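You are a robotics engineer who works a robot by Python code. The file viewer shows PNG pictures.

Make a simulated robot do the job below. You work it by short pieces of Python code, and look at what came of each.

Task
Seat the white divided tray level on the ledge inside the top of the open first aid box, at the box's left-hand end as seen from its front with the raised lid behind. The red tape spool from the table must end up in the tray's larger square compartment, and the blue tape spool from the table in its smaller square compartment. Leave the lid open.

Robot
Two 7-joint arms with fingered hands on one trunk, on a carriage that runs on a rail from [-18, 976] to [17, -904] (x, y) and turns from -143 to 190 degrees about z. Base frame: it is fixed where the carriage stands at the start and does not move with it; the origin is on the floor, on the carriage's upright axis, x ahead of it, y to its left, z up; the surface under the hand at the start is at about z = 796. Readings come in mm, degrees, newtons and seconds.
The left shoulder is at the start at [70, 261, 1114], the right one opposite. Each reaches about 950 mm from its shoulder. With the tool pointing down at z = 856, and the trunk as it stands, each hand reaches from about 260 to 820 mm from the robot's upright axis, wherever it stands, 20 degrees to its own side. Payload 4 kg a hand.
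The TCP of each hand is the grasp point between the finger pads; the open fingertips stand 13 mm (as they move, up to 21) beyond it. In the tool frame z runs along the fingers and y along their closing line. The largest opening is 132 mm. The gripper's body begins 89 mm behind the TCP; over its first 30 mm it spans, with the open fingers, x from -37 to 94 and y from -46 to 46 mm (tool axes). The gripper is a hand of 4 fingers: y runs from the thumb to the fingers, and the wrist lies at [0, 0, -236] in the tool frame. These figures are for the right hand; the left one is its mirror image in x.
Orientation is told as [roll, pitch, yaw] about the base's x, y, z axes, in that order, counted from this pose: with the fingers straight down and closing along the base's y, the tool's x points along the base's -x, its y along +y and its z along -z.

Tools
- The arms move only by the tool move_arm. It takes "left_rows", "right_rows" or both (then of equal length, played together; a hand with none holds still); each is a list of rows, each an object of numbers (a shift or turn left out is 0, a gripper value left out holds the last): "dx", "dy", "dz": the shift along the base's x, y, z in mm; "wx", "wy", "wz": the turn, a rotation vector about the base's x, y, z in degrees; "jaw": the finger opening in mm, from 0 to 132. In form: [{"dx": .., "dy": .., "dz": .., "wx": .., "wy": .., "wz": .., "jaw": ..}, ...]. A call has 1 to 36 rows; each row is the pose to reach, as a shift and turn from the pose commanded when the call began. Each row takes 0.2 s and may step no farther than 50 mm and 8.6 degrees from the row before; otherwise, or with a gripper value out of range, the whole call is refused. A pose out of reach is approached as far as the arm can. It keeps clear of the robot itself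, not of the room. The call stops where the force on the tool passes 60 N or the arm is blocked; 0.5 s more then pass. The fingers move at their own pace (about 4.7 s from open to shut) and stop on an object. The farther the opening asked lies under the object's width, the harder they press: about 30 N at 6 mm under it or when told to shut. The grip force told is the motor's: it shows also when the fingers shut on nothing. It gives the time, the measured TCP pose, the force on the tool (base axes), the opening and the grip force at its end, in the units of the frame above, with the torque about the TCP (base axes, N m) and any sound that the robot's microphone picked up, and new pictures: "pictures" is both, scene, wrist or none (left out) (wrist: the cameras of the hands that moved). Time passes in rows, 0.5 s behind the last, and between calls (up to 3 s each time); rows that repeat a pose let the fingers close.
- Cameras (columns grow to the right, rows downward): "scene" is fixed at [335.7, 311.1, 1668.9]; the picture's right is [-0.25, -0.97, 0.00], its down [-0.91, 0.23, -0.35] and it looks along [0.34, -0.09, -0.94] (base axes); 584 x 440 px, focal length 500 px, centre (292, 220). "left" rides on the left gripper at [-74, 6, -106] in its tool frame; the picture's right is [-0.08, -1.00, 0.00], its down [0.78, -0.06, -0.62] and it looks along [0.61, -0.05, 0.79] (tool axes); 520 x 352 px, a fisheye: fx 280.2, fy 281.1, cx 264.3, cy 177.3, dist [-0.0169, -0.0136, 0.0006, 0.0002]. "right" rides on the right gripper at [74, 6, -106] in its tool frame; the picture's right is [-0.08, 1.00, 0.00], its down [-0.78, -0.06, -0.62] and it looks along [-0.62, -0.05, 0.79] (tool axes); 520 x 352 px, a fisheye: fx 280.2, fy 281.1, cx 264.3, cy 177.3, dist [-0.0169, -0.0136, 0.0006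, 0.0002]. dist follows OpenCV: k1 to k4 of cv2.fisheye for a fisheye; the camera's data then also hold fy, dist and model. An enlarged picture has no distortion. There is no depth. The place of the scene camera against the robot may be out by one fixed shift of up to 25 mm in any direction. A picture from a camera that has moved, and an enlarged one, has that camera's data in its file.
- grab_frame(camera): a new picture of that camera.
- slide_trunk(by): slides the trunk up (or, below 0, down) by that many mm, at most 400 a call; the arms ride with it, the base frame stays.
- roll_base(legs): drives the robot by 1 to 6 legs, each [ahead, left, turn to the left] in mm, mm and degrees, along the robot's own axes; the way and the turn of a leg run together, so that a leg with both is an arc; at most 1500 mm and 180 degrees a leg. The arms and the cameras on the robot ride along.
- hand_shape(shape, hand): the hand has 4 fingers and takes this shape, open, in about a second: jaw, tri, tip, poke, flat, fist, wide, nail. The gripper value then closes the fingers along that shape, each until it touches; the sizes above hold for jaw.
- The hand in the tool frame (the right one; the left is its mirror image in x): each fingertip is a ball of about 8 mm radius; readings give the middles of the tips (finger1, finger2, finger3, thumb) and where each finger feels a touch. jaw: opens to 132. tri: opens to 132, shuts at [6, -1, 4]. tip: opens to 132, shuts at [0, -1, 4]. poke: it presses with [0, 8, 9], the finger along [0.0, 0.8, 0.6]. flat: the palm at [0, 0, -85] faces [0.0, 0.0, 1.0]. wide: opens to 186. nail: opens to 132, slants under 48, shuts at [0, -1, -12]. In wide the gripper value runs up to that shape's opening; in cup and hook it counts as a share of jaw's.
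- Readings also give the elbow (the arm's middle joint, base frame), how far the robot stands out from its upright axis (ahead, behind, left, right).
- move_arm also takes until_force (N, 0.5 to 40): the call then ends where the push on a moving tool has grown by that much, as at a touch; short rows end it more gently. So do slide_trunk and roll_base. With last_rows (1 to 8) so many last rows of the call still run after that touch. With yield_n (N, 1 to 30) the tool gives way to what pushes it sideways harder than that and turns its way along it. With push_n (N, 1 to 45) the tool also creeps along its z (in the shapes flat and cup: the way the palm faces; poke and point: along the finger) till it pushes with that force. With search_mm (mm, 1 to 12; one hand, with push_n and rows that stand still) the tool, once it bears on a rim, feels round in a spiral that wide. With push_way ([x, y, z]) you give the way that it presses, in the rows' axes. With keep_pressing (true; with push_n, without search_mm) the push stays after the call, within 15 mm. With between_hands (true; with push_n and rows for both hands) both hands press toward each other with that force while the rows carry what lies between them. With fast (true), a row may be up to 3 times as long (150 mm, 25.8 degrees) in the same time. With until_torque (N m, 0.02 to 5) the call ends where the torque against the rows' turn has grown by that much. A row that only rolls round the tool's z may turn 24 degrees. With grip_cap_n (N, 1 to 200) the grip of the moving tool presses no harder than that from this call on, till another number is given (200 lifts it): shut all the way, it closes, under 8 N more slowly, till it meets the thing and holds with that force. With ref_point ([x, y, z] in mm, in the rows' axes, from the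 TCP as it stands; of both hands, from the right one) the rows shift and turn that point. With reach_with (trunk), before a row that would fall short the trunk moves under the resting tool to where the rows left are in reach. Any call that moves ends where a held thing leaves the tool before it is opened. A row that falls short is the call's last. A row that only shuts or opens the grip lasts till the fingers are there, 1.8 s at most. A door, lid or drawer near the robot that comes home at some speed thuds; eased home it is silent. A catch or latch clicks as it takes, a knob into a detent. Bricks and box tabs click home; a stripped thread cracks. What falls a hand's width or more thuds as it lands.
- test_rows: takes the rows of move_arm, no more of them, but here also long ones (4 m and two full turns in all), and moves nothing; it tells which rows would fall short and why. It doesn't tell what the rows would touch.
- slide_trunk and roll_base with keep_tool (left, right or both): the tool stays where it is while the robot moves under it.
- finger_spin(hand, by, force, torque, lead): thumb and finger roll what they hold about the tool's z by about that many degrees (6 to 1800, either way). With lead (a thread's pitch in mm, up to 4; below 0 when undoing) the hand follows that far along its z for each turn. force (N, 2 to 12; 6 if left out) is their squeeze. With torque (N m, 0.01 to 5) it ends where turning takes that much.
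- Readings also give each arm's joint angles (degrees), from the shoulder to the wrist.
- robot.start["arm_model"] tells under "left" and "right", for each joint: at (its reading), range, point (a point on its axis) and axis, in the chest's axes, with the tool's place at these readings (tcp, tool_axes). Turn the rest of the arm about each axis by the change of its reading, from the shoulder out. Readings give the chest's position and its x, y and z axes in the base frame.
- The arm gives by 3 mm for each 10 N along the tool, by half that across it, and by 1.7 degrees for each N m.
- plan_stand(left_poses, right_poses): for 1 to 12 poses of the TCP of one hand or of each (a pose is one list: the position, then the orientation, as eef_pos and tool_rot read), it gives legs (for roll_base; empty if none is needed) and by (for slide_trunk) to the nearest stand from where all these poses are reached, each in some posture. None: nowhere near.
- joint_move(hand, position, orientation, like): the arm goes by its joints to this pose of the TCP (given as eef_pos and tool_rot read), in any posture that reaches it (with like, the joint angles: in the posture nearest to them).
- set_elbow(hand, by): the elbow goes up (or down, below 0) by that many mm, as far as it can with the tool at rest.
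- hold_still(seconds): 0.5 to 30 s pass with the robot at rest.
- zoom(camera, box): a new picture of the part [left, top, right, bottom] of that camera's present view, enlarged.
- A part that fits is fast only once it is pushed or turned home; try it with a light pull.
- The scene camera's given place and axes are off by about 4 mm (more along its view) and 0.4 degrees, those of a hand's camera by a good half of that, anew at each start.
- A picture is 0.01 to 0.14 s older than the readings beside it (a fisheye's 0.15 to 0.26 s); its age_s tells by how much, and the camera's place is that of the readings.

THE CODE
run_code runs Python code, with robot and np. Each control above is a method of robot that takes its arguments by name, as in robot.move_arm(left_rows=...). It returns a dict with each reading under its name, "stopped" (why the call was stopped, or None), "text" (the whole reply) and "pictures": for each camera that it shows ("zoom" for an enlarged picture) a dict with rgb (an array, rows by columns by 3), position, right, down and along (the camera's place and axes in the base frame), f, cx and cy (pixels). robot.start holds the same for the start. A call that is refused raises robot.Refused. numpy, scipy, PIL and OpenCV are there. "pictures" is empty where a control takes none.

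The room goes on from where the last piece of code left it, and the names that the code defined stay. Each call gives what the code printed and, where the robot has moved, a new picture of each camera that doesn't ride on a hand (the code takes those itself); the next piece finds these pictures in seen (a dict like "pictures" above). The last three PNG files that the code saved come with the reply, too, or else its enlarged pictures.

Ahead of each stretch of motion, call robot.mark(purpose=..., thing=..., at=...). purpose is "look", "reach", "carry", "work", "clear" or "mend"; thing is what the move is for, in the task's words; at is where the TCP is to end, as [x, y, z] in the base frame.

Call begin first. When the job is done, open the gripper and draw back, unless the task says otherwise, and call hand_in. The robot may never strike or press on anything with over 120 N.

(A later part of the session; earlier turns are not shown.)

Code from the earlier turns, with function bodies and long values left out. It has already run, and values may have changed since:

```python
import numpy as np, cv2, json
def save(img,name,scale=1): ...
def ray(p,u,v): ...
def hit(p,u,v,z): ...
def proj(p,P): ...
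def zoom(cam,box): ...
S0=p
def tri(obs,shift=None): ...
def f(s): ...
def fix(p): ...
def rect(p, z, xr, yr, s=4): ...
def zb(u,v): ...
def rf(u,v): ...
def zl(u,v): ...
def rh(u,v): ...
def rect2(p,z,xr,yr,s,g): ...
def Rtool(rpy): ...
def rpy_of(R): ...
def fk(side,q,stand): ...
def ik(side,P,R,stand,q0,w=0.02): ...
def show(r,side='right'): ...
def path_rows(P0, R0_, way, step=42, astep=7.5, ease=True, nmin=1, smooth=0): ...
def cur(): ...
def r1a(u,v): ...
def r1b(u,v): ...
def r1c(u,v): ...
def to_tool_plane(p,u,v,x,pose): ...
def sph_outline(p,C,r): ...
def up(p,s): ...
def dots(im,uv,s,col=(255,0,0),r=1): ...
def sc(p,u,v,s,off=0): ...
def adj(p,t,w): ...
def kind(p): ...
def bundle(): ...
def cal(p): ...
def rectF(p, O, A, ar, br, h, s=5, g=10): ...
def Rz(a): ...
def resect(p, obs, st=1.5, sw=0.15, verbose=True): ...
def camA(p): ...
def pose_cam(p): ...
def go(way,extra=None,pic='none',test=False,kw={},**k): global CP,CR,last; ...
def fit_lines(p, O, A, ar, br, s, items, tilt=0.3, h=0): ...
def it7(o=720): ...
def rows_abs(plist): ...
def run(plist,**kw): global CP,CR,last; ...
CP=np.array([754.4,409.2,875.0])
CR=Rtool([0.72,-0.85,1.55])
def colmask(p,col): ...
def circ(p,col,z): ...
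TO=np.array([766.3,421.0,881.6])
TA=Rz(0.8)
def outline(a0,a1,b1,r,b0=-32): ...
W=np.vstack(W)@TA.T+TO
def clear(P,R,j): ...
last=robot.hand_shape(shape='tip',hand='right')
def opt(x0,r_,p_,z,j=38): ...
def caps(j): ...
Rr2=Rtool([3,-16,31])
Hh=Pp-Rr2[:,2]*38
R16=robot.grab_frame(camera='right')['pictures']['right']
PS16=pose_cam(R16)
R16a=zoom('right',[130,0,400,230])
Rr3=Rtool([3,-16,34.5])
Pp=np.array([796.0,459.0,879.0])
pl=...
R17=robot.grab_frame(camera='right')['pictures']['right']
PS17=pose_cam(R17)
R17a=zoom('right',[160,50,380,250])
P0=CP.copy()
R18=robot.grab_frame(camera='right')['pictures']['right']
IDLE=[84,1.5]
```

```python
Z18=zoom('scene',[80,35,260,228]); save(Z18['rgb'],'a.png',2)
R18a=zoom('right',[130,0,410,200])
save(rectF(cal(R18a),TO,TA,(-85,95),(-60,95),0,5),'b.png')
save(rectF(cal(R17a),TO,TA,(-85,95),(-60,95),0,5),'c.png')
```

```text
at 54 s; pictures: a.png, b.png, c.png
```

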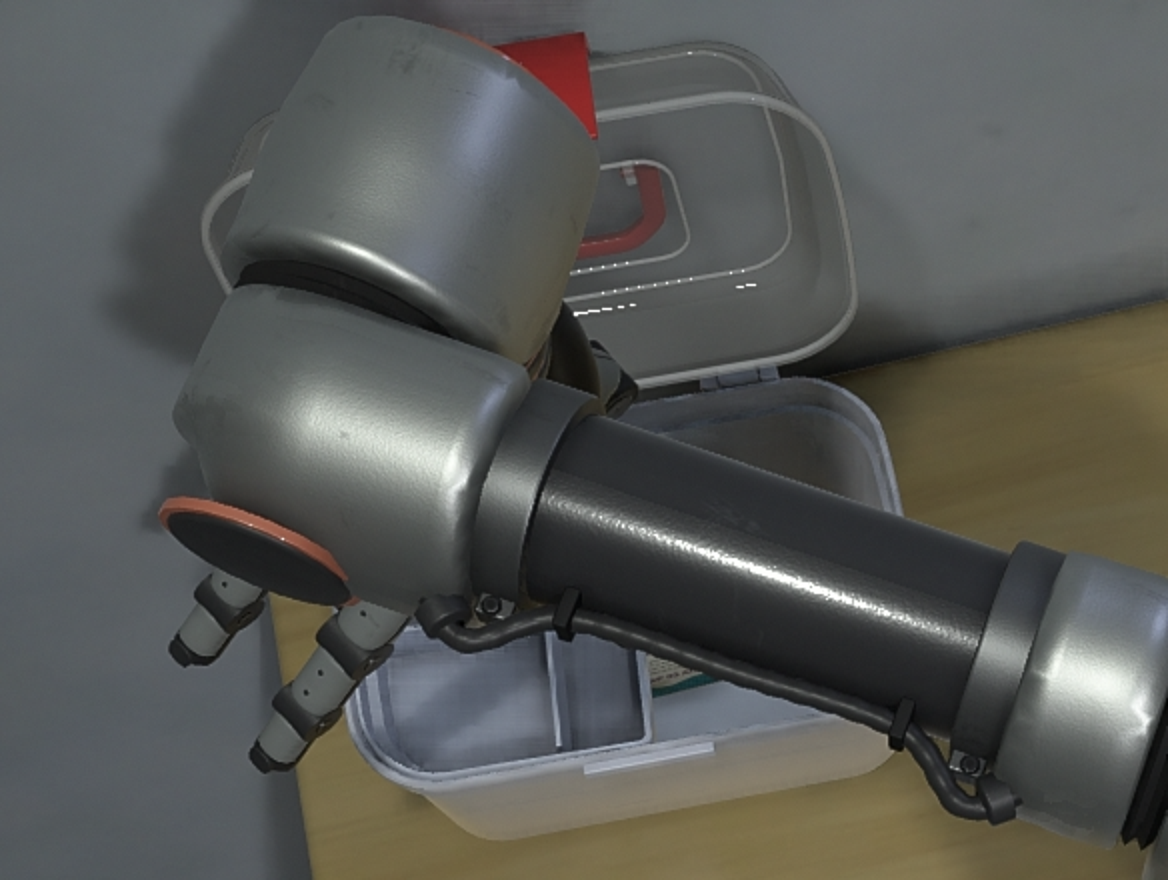

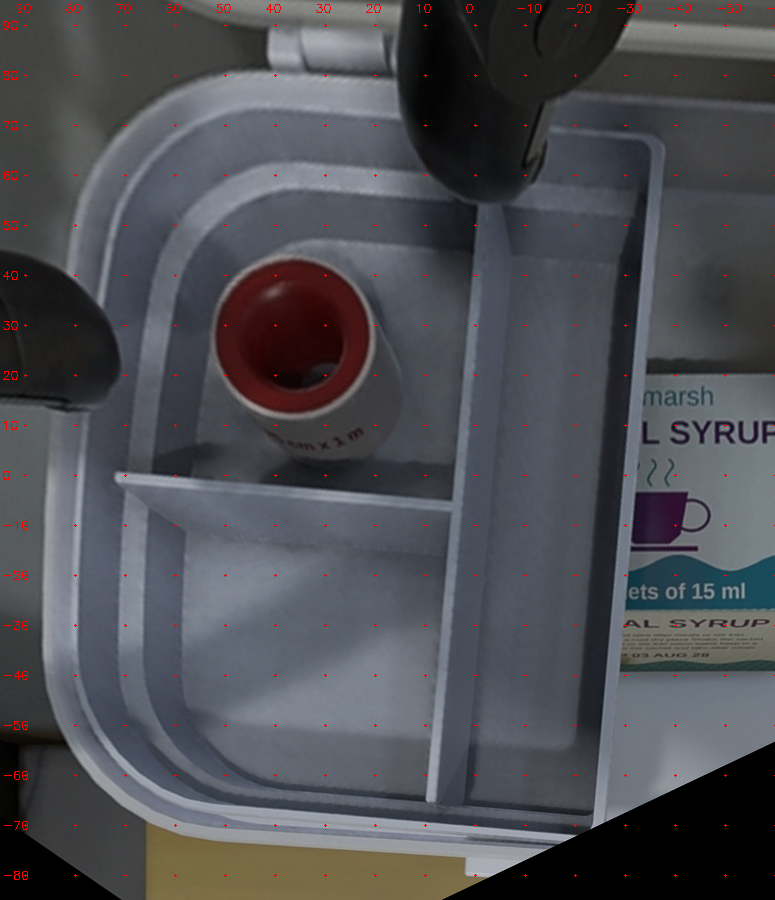

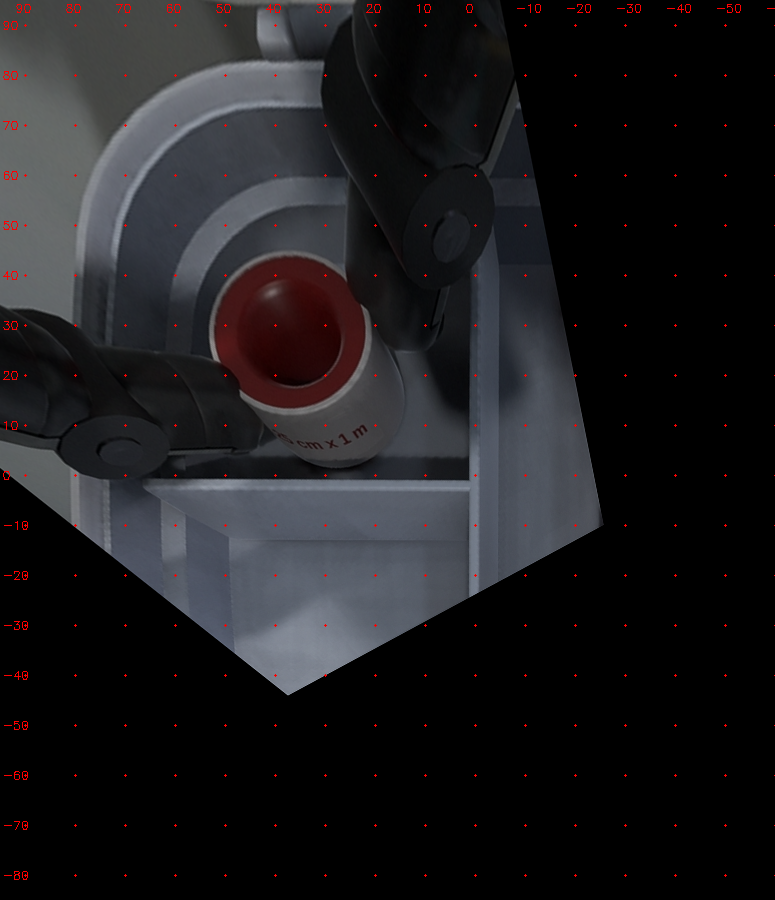

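```python
TO=TO+TA@np.array([-6.6,3.9,0]); TA=Rz(0.8-4.9)
Rb_=Rtool([4,0,-2])
Sb=np.array([464.2,166.2,798.1+11.2]); Gb=Sb-Rb_@np.array([0,-0.5,4.5]); print(Gb)
robot.mark(purpose='reach',thing='blue tape spool',at=Gb.round(1).tolist())
way=[(np.array([640,320,928]),Rtool([3.5,-7,16]),50),(Gb+[12,10,62],Rb_,50),(Gb+[0,0,32],Rb_,50)]
go(way,test=True)
go(way,step=30,smooth=2,extra=[{}])
R19=robot.grab_frame(camera='right')['pictures']['right']; save(R19['rgb'],'a.png',2); PS19=pose_cam(R19); print(PS19[0],rpy_of(PS19[1]))
u,v=proj(cal(R19),Sb)[0]; R19r=zoom('right',[int(u-55),int(v-55),int(u+55),int(v+55)])
for z in (814,815.4,817): print(z,circ(cal(R19r),'blue',z))
Z19=zoom('scene',[105,105,255,228]); Z19b=zoom('scene',[108,122,200,216])
save(rectF(cal(Z19b),TO,TA,(-85,95),(-60,95),0,5),'b.png')
```

```text
[464.21 166.38 813.82]
12 every row is in reach
right fingertips at the last pose, as now bent (base frame): [[445.0, 268.0, 865.0], [465.0, 198.0, 843.0], [490.0, 263.0, 860.0], [463.0, 135.0, 841.0]]
17 rows; stopped: None | cmd [464.21 166.38 845.82] [ 4.  0. -2.] heard None
time_s: 58.2
right_eef_pos: [464.4, 166.0, 846.2]
right_tool_rot: [3.9, -0.1, -1.9]
right_contact_force: [-0.3, -0.3, 0.5]
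right_moment: [0.01, -0.02, -0.01]
right_width: 49.8
right_gripper_force: 0.1
right_shape: tip
right_fingertips: [[23.6, 101.7, -11.6], [0.1, 32.2, 4.5], [-23.1, 98.4, -8.5], [0.7, -34.1, 2.6]]
right_joint angles: [77.8, 87.7, -84.2, 139.6, 86.4, -82.7, -24.5]
chest position: [-9.5, 493.2, 1113.8]
[465.23 165.56 844.7 ] [ 3.91 -0.13 -1.93]
814 (array([463.18, 166.62,  15.31]), np.float64(0.03585837154596333))
815.4 (array([462.46, 166.61,  15.16]), np.float64(0.035502816295884))
817 (array([461.63, 166.6 ,  14.99]), np.float64(0.03509646758795625))
at 58 s; pictures: scene, a.png, b.png
```

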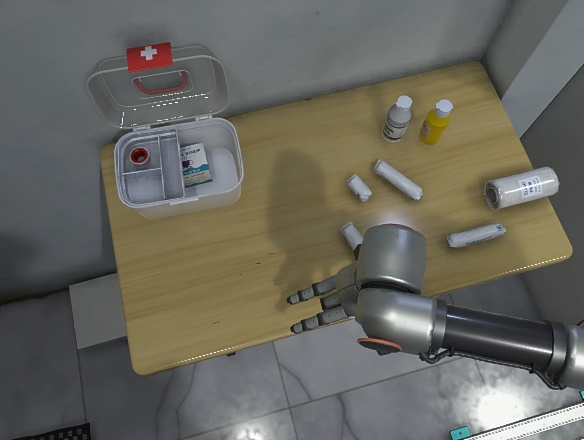

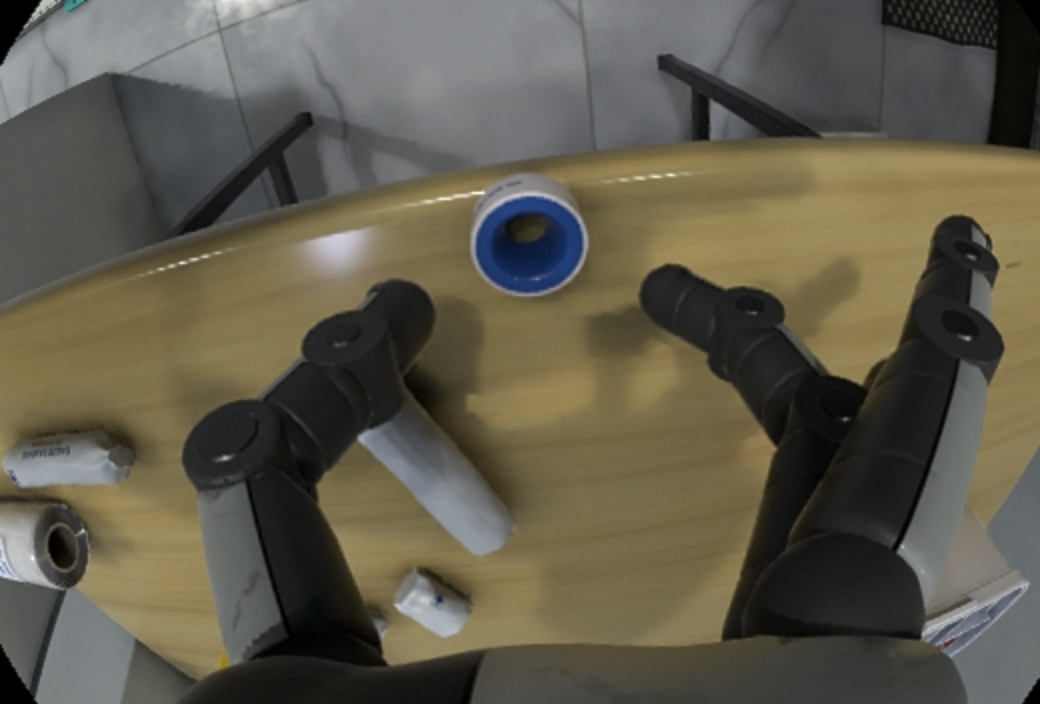

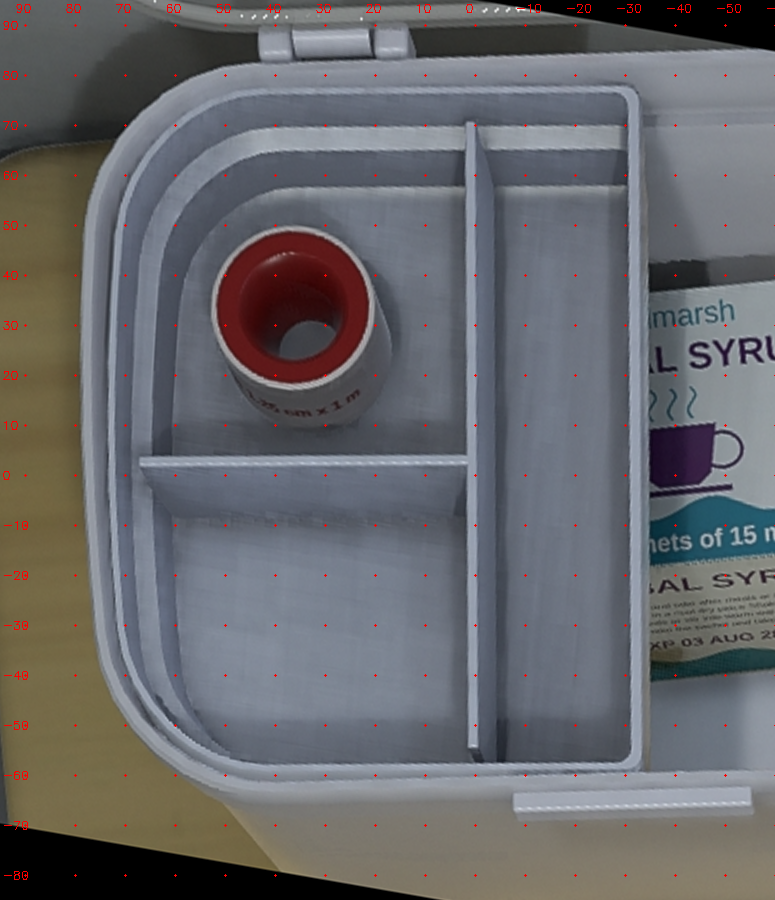

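```python
Sb=np.array([462.1,167.3,798.1+11.0]); Gb=Sb-Rb_@np.array([0,-0.5,4.5])
robot.mark(purpose='reach',thing='blue tape spool',at=Gb.round(1).tolist())
go([(Gb,Rb_,44)],step=8)
if last['stopped'] is None and np.linalg.norm(last['right_contact_force'])<4:
    run([(CP,CR,0)]*2,grip_cap_n=8)
R20=robot.grab_frame(camera='right')['pictures']['right']; PS20=pose_cam(R20); print(PS20[0],rpy_of(PS20[1]))
R20r=zoom('right',[200,85,335,220]); save(R20r['rgb'],'b.png',1.5)
c=circ(cal(R20r),'blue',815.4)[0]; print(c,'spool centre in tool',PS20[1].T@(np.r_[c[:2],809.3]-PS20[0]))
# new wall model
W0=(W-np.array([766.3,421.0,881.6]))@Rz(0.8)
TO=TO+TA@np.array([0.8,0.5,0]); TA=Rz(-3.8); W=W0@TA.T+TO; print(TO)
for z in (879,880.5,882):
    for r_,p_ in ((4,-4),(5,-6)):
        print(z,r_,p_,end=' '); opt([733,462,-41],r_,p_,z,j=36)
```

```text
6 rows; stopped: None | cmd [462.11 167.48 813.62] [ 4.  0. -2.] heard None
time_s: 59.6
right_eef_pos: [462.5, 167.2, 812.8]
right_tool_rot: [3.9, -0.1, -1.9]
right_contact_force: [0.3, -0.2, -0.2]
right_moment: [0.05, 0.02, -0.02]
right_width: 43.9
right_gripper_force: 0.0
right_shape: tip
right_fingertips: [[22.2, 100.2, -10.2], [-0.7, 30.3, 5.0], [-23.5, 103.1, -11.9], [0.0, -30.7, 2.5]]
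right_joint angles: [73.8, 87.1, -86.8, 139.1, 81.1, -78.6, -24.0]
chest position: [-9.6, 493.0, 1113.8]
stopped: None | cmd [462.11 167.48 813.62] [ 4.  0. -2.] heard None
time_s: 61.3
right_eef_pos: [462.3, 167.2, 813.0]
right_tool_rot: [3.9, -0.1, -1.9]
right_contact_force: [-0.3, -1.3, 0.6]
right_mean force: [0.08, 0.12, 0.18]
right_moment: [0.0, -0.02, 0.02]
right_width: 28.1
right_gripper_force: 8.0
right_shape: tip
right_fingertips: [[22.4, 86.6, -0.3], [-0.3, 19.8, 5.3], [-22.9, 88.2, -2.1], [-0.6, -24.1, 4.2]]
right_touch: [-, [0.2, 16.1, 3.8], -, [-0.4, -15.3, 4.0]]
right_joint angles: [73.8, 87.1, -86.8, 139.1, 81.1, -78.6, -24.0]
chest position: [-9.7, 493.1, 1113.8]
[462.5  165.69 812.85] [ 3.85 -0.17 -1.91]
[461.78 166.28  15.27] spool centre in tool [0.76 0.33 3.58]
[760.48 425.25 881.6 ]
879 4 -4 [733.6  463.13 -41.6 ] [ 1.27  2.51  1.27  3.66  1.27 12.32 27.36 26.93]
879 5 -6 [733.92 463.29 -42.15] [ 1.45  2.93  1.45  2.88  1.63 14.28 27.6  27.3 ]
880.5 4 -4 [733.58 463.25 -41.58] [ 1.83  3.66  1.82  4.44  1.83 13.82 27.91 27.82]
880.5 5 -6 [733.87 463.41 -41.99] [ 1.98  4.09  1.96  3.67  2.32 15.8  28.19 28.23]
882 4 -4 [733.63 463.38 -41.49] [ 2.38  4.86  2.38  5.42  2.49 15.34 28.51 28.79]
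882 5 -6 [733.81 463.6  -41.8 ] [ 2.51  5.28  2.52  4.58  3.13 17.34 28.87 29.28]
at 61 s; pictures: scene, b.png
```

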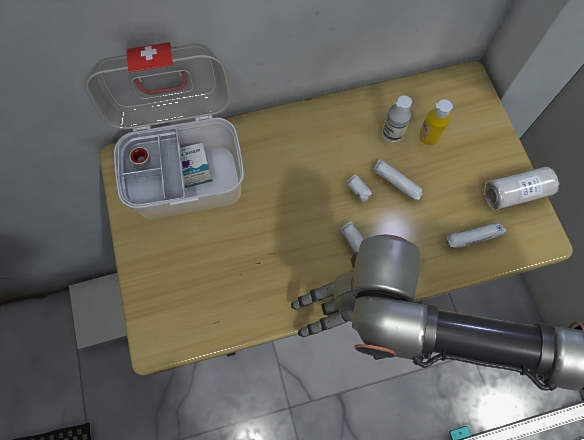

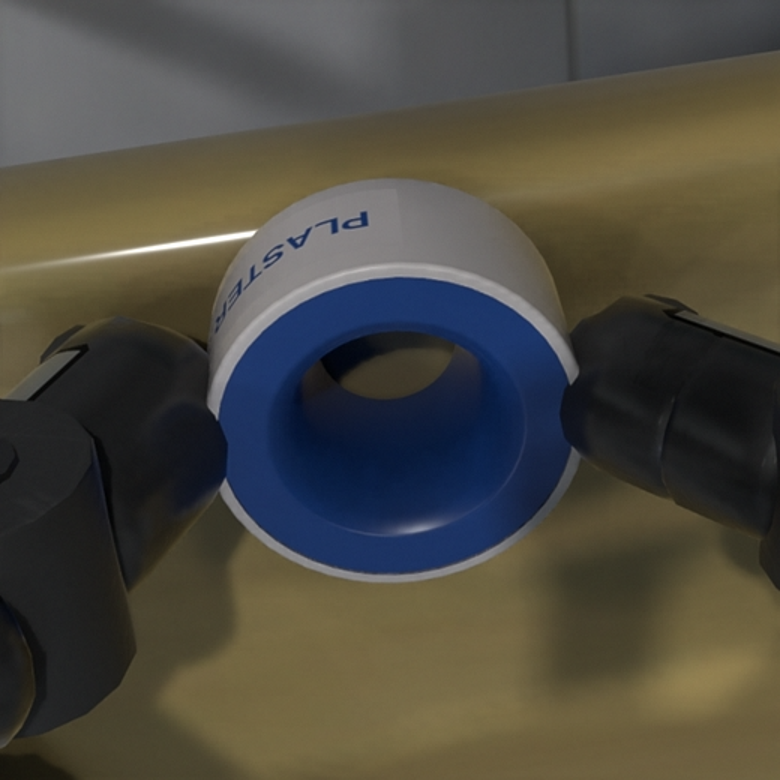

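```python
Rb2=Rtool([4.5,-5,-41.8]); Pb=np.array([733.7,463.3,880.5])
robot.mark(purpose='carry',thing='blue tape spool',at=Pb.tolist())
way=[(CP+[5,0,28],CR,None),(np.array([540,245,922]),Rtool([4,-1,-16]),None),(np.array([715,442,930]),Rb2,None),(Pb+[0,0,32],Rb2,None)]
go(way,test=True)
go(way,step=26,smooth=2,extra=[{},{}])
R21=robot.grab_frame(camera='right')['pictures']['right']; save(R21['rgb'],'a.png',2); PS21=pose_cam(R21); print(PS21[0],rpy_of(PS21[1]))
R21a=zoom('right',[130,30,400,290]); save(rectF(cal(R21a),TO,TA,(-75,85),(-45,85),0,6),'b.png')
```

```text
12 every row is in reach
right fingertips at the last pose, as now bent (base frame): [[774.0, 544.0, 917.0], [748.0, 479.0, 909.0], [809.0, 514.0, 923.0], [718.0, 445.0, 907.0]]
21 rows; stopped: None | cmd [733.7 463.3 912.5] [  4.5  -5.  -41.8] heard None
time_s: 65.8
right_eef_pos: [734.3, 464.5, 911.9]
right_tool_rot: [4.3, -5.0, -41.3]
right_contact_force: [-0.7, 1.2, 0.0]
right_mean force: [0.28, 0.21, -0.03]
right_moment: [0.03, -0.02, 0.0]
right_width: 28.1
right_gripper_force: 7.8
right_shape: tip
right_fingertips: [[23.4, 86.1, 1.2], [-0.3, 19.8, 5.3], [-22.8, 78.7, 2.8], [-0.6, -24.1, 4.2]]
right_touch: [-, [0.0, 15.7, 4.9], -, [-0.6, -15.9, 4.0]]
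right_joint angles: [89.8, 23.4, -85.4, 77.1, 82.8, -91.7, 16.2]
chest position: [-9.7, 492.8, 1113.7]
[733.97 463.7  911.32] [  4.27  -5.08 -41.46]
at 66 s; pictures: scene, a.png, b.png
```

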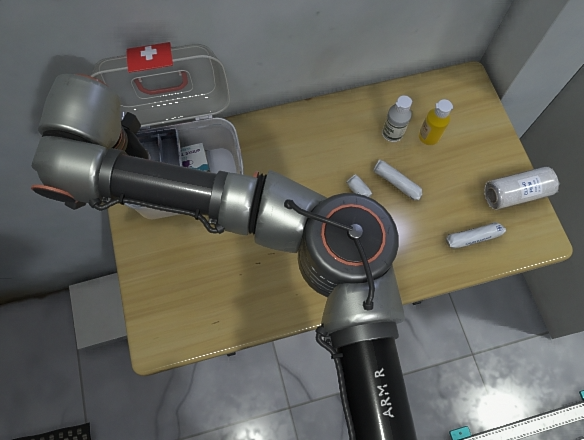

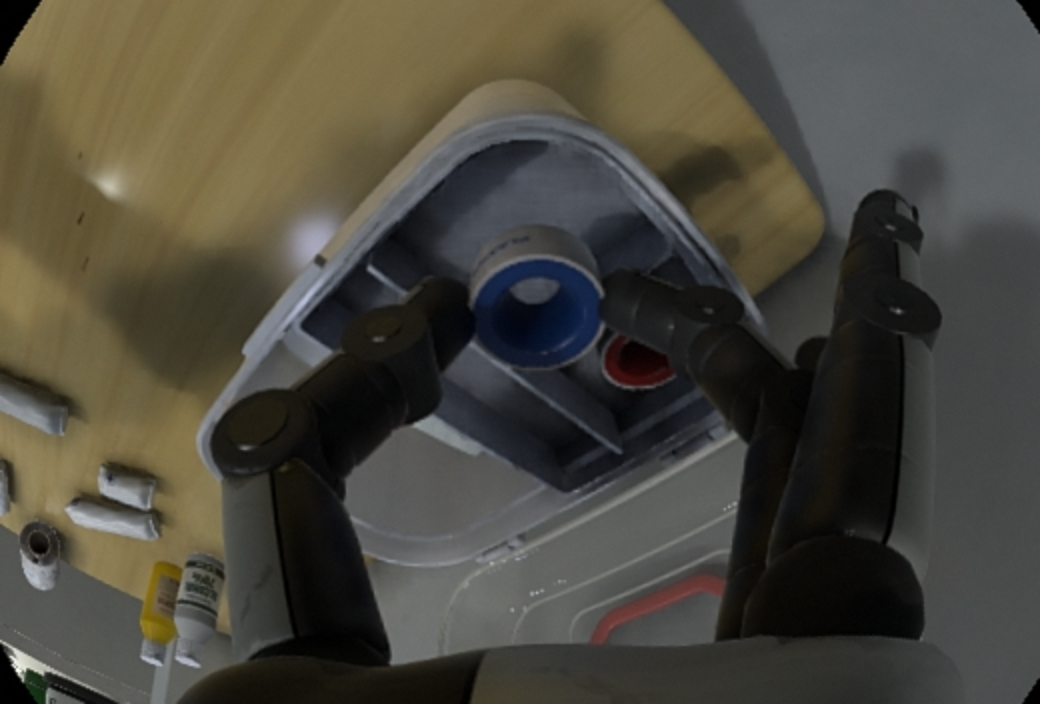

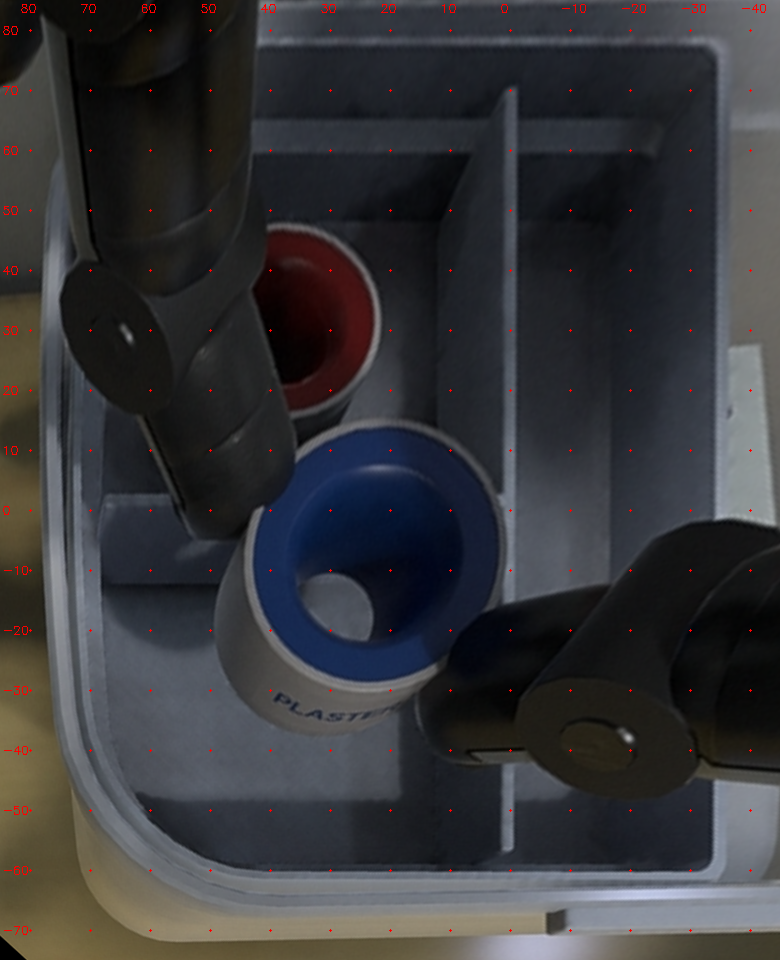

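```python
TO=TO+TA@np.array([1.0,0.5,0.5]); W=W0@TA.T+TO; IDLE=[79.5,2.8]
for r_,p_ in ((4.5,-5),(6,-8)): x=opt([734,463,-41],r_,p_,880.5,j=35.5)
Rb3=Rtool([6.2,-8,x[2]-0.3]); Pb=np.array([x[0]-0.3,x[1]-0.4,881.3])
robot.mark(purpose='carry',thing='blue tape spool',at=Pb.round(1).tolist())
run([(np.r_[Pb[:2],z],Rb3,None) for z in (908,903,898,893,889,886,883.5,881.3,881.3)],until_force=2.5)
R22=robot.grab_frame(camera='right')['pictures']['right']; PS22=pose_cam(R22); print(PS22[0],rpy_of(PS22[1]))
R22a=zoom('right',[140,50,390,280]); save(np.clip(R22a['rgb']*1.5,0,255),'a.png',2); save(np.clip(rectF(cal(R22a),TO,TA,(-75,85),(-45,85),0,6)*1.5,0,255),'b.png')
print(clear(PS22[0],PS22[1],35.5))
```

```text
[734.98 463.82 -39.27] [ 1.16  2.95  1.16  4.49  1.16 12.7  26.15 26.17]
[734.77 464.12 -40.16] [ 1.43  3.64  1.43  3.35  1.44 15.5  26.42 26.65]
stopped: None | cmd [734.47 463.72 881.3 ] [  6.2   -8.   -40.46] heard None
time_s: 67.7
right_eef_pos: [735.7, 463.9, 881.8]
right_tool_rot: [6.1, -8.1, -40.1]
right_contact_force: [-0.3, -0.1, -0.2]
right_moment: [-0.03, 0.0, -0.02]
right_width: 27.9
right_gripper_force: 7.4
right_shape: tip
right_fingertips: [[22.4, 85.9, -0.3], [0.4, 22.6, 4.6], [-23.3, 78.3, 3.2], [1.2, -23.7, 3.3]]
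right_touch: [-, [-0.3, 15.1, 5.1], -, [0.2, -15.7, 3.6]]
right_joint angles: [87.1, 25.0, -87.0, 81.3, 77.6, -88.0, 17.7]
chest position: [-9.6, 493.0, 1113.7]
[734.44 463.09 881.66] [  6.2   -7.97 -40.37]
[ 2.98  5.33  0.81  3.56  0.54 16.69 25.59 26.38]
at 68 s; pictures: scene, a.png, b.png
```

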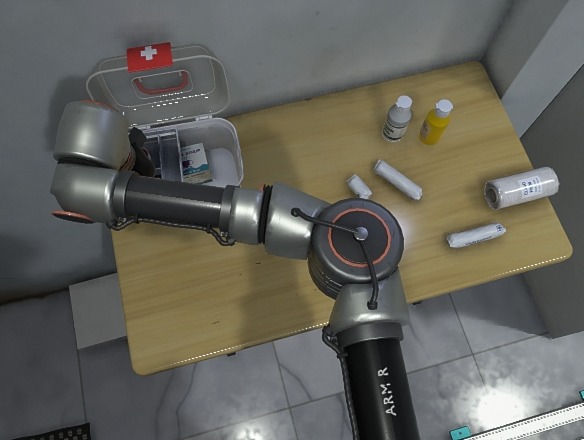

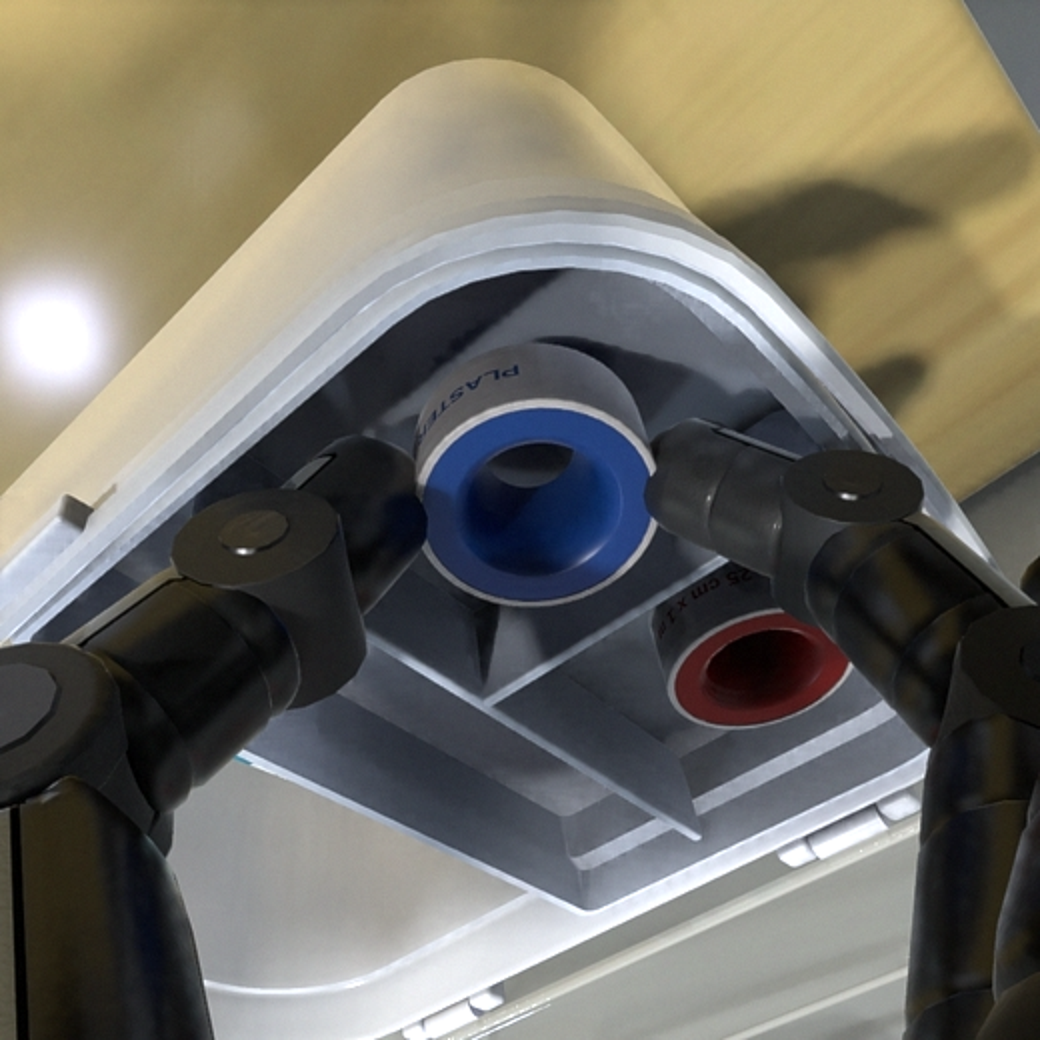

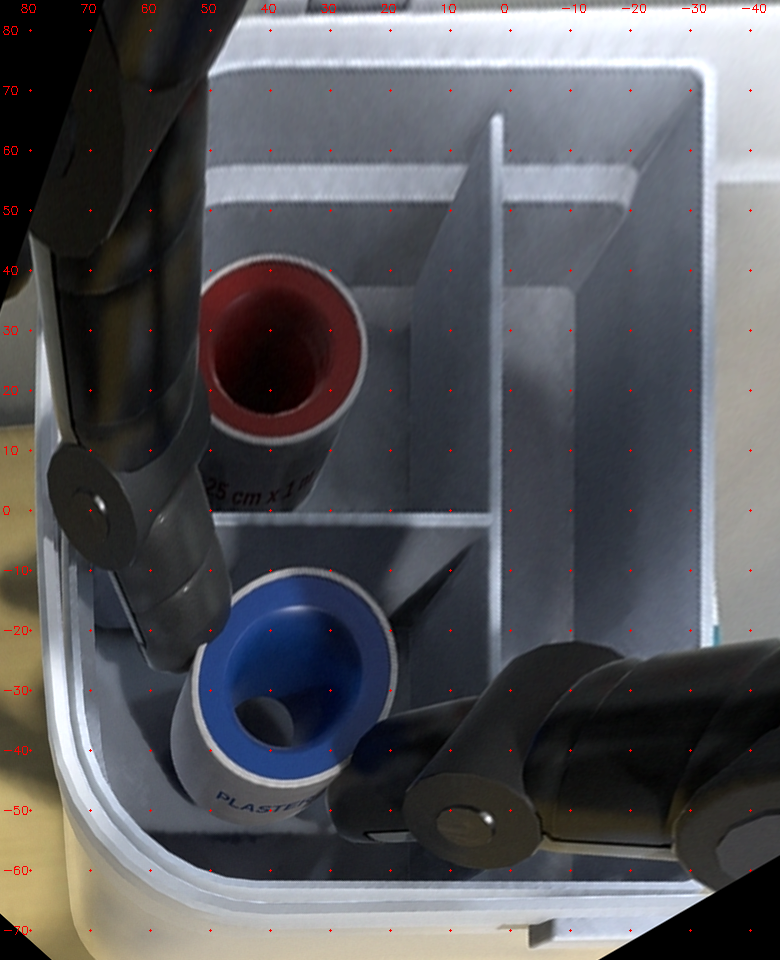

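```python
robot.mark(purpose='clear',thing='blue tape spool',at=[560,340,975])
run([(CP+[0,0.4,-0.8],CR,None),(CP+[0,0.4,-0.8],CR,35.5)])
P0=CP.copy()
if last['right_width']>33:
    go([(P0+[0,0,14],CR,None),(P0+[0,0,30],CR,None),(P0+[-12,-8,52],CR,60),(np.array([560,340,975]),Rtool([0,0,-25]),90)],step=15,smooth=1)
Zf=zoom('scene',[80,35,260,228]); save(Zf['rgb'],'a.png',2)
Zf2=zoom('scene',[108,122,200,216]); save(rectF(cal(Zf2),TO,TA,(-85,95),(-60,95),0,5),'b.png')
```

```text
stopped: None | cmd [734.47 464.12 880.5 ] [  6.2   -8.   -40.46] heard None
time_s: 69.2
right_eef_pos: [734.3, 465.0, 880.7]
right_tool_rot: [6.1, -8.1, -40.1]
right_contact_force: [-0.6, -0.1, 0.6]
right_moment: [-0.02, 0.02, 0.0]
right_width: 35.2
right_gripper_force: 0.1
right_shape: tip
right_fingertips: [[22.5, 93.6, -3.5], [0.3, 26.2, 5.2], [-23.5, 87.4, -2.5], [-0.4, -26.7, 2.3]]
right_joint angles: [87.0, 25.1, -87.0, 81.5, 77.6, -88.0, 17.9]
chest position: [-9.7, 493.0, 1113.7]
19 rows; stopped: None | cmd [560. 340. 975.] [  0.   0. -25.] heard None
time_s: 73.5
right_eef_pos: [561.6, 338.9, 975.5]
right_tool_rot: [0.0, -0.2, -25.0]
right_contact_force: [0.2, 0.5, -0.3]
right_moment: [0.02, -0.04, -0.02]
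right_width: 89.5
right_gripper_force: 0.0
right_shape: tip
right_fingertips: [[22.7, 101.3, -12.0], [-0.5, 53.8, 6.0], [-23.0, 103.2, -12.7], [-0.4, -55.7, 4.9]]
right_joint angles: [95.0, 51.7, -78.8, 119.8, 100.3, -101.4, 16.2]
chest position: [-9.4, 492.8, 1111.9]
at 73 s; pictures: scene, a.png, b.png
```

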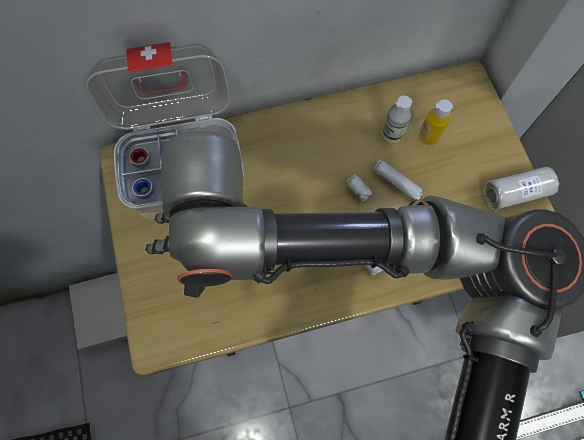

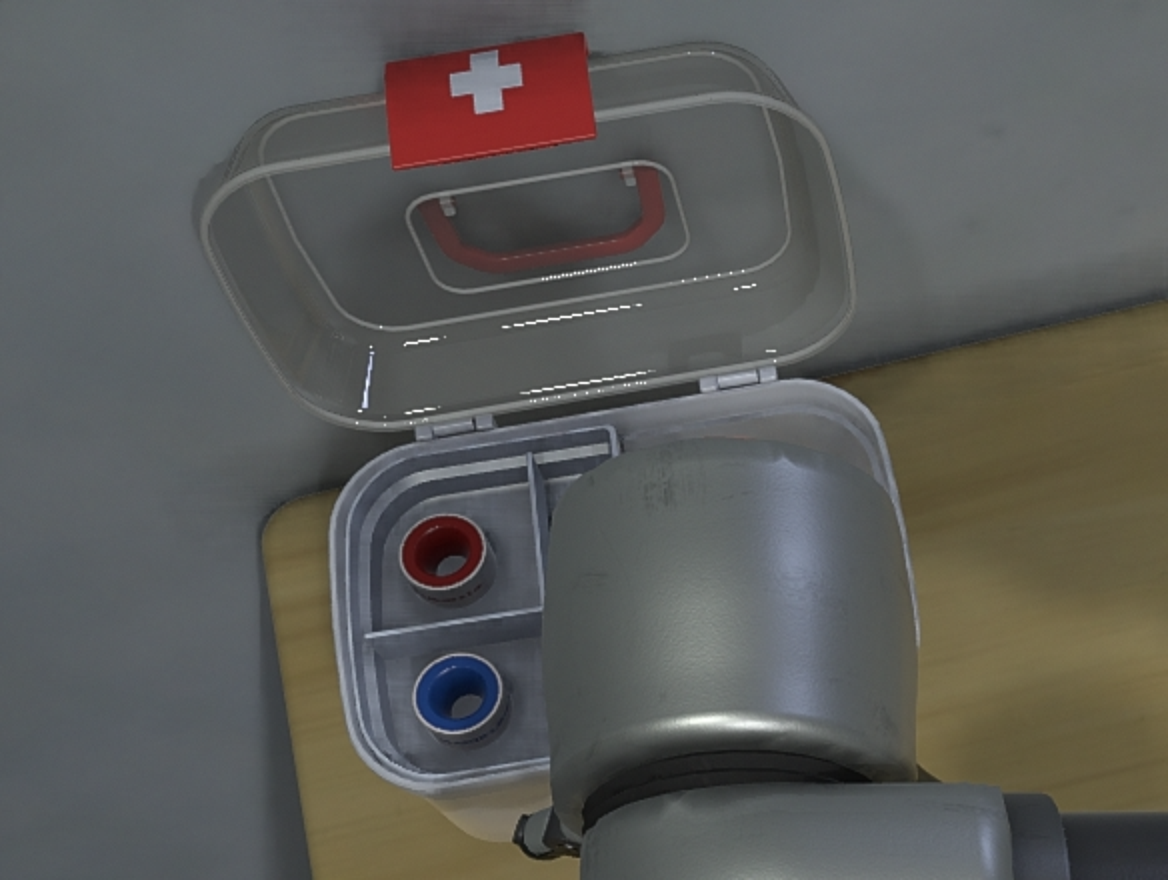

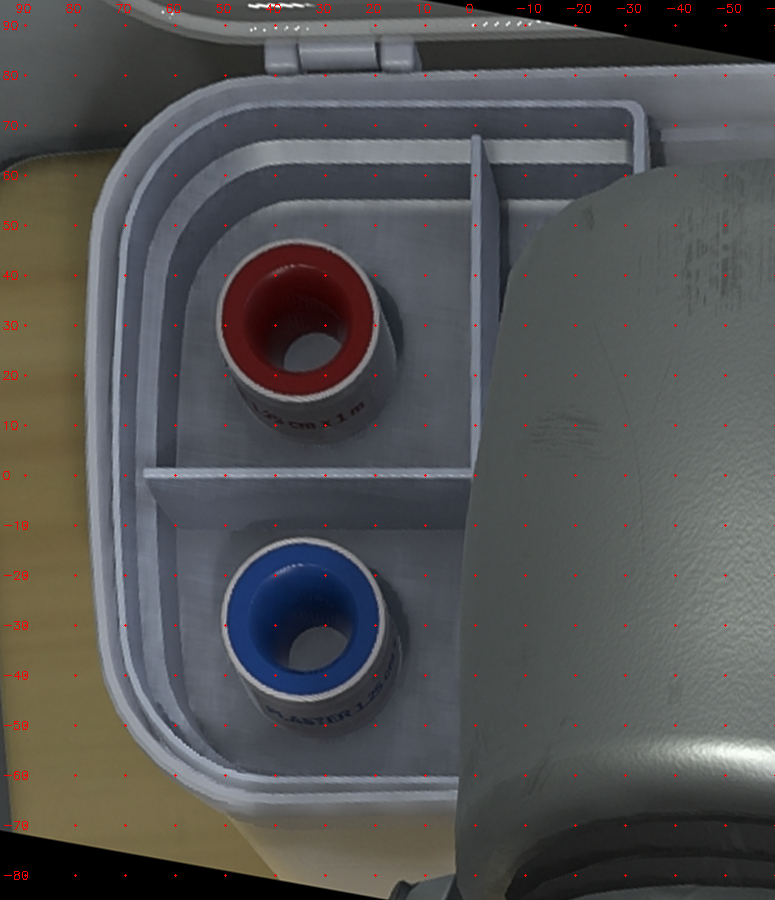

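```python
R23=robot.grab_frame(camera='right')['pictures']['right']
u,v=proj(cal(R23),TO+[0,15,0])[0]; print(u,v)
R23a=zoom('right',[max(0,int(u-85)),max(0,int(u*0+v-70)),min(520,int(u+85)),min(352,int(v+70))]); save(np.clip(R23a['rgb']*1.2,0,255),'a.png',1.8)
save(rectF(cal(R23a),TO,TA,(-85,95),(-60,95),0,5),'b.png')
Sf=robot.grab_frame(camera='scene')['pictures']['scene']; save(np.hstack([S0['rgb'],Sf['rgb']]),'c.png',1.3)
```

```text
427.8373919475165 203.80876803662437
at 73 s; pictures: a.png, b.png, c.png
```

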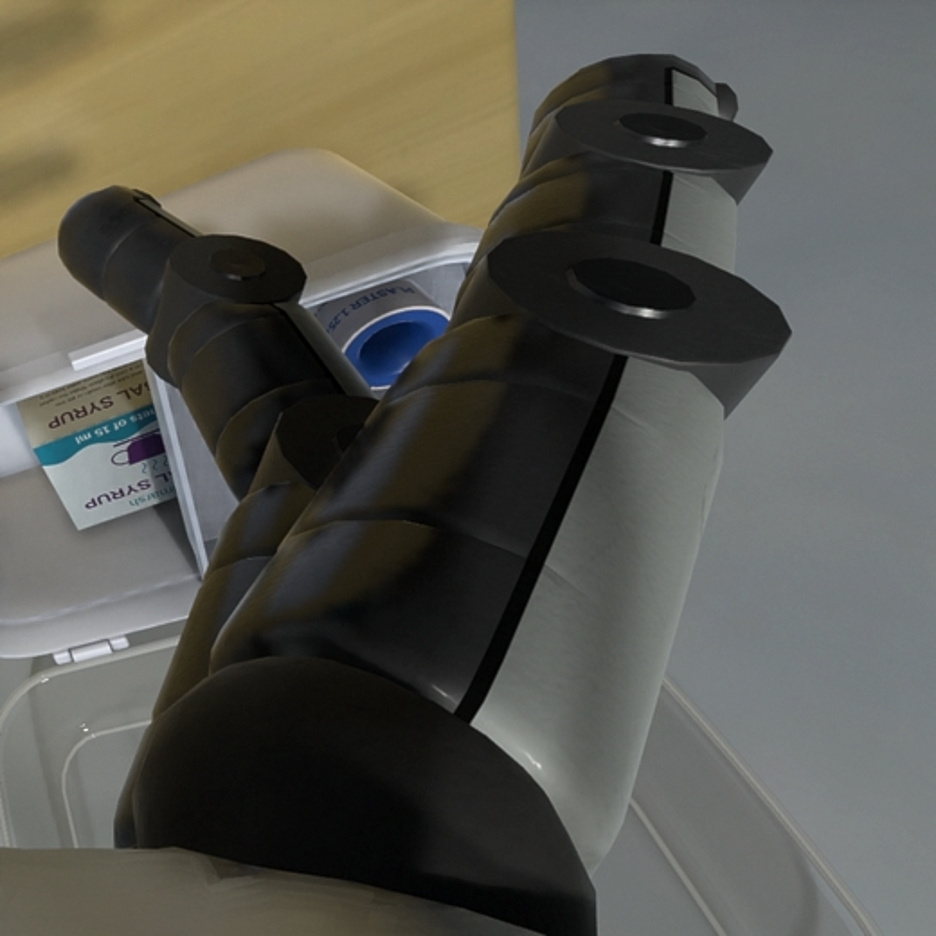

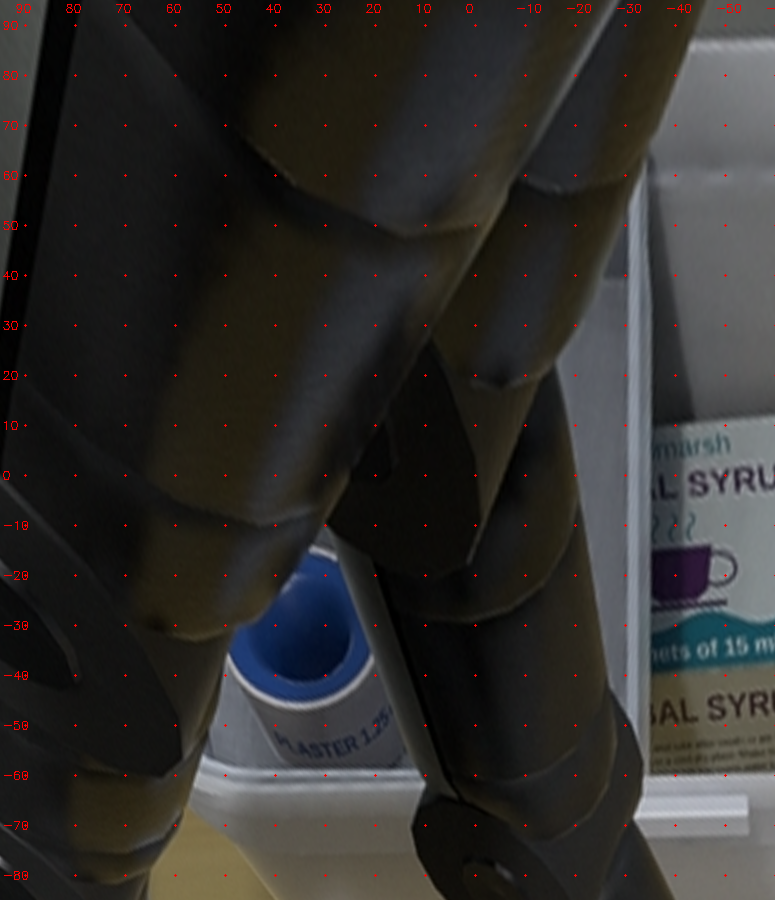

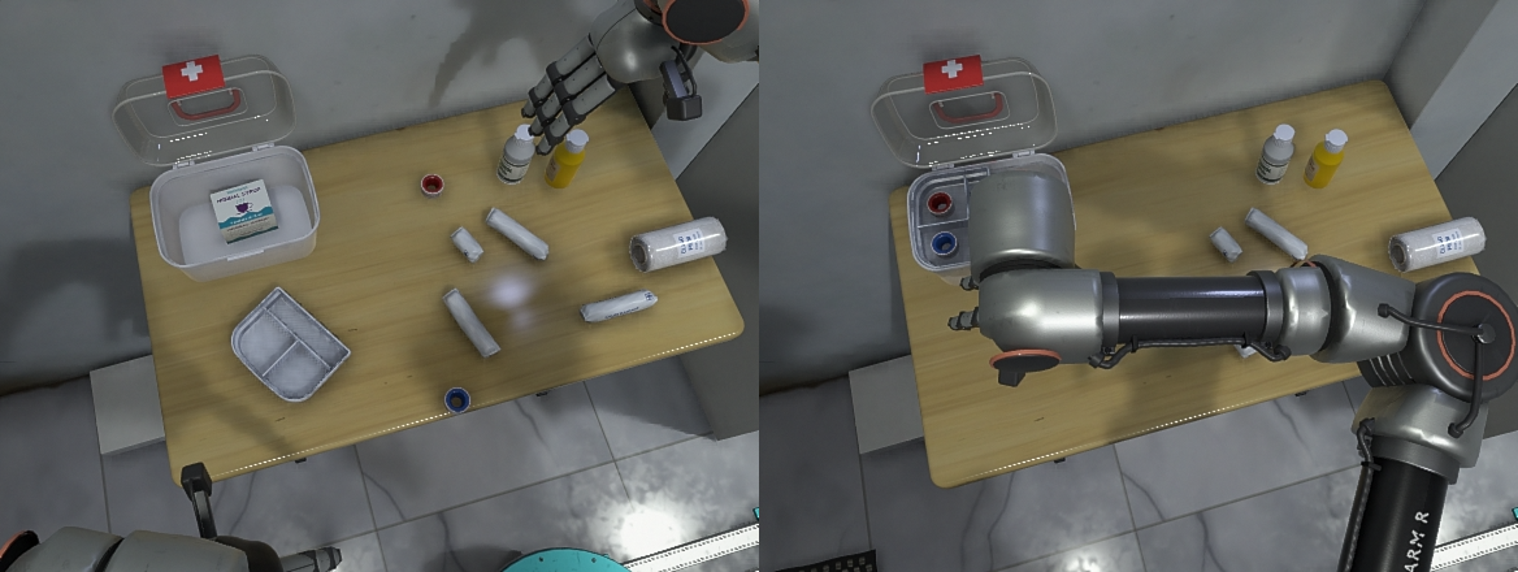

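Request:
hand_in()

```text
Handed in.
```

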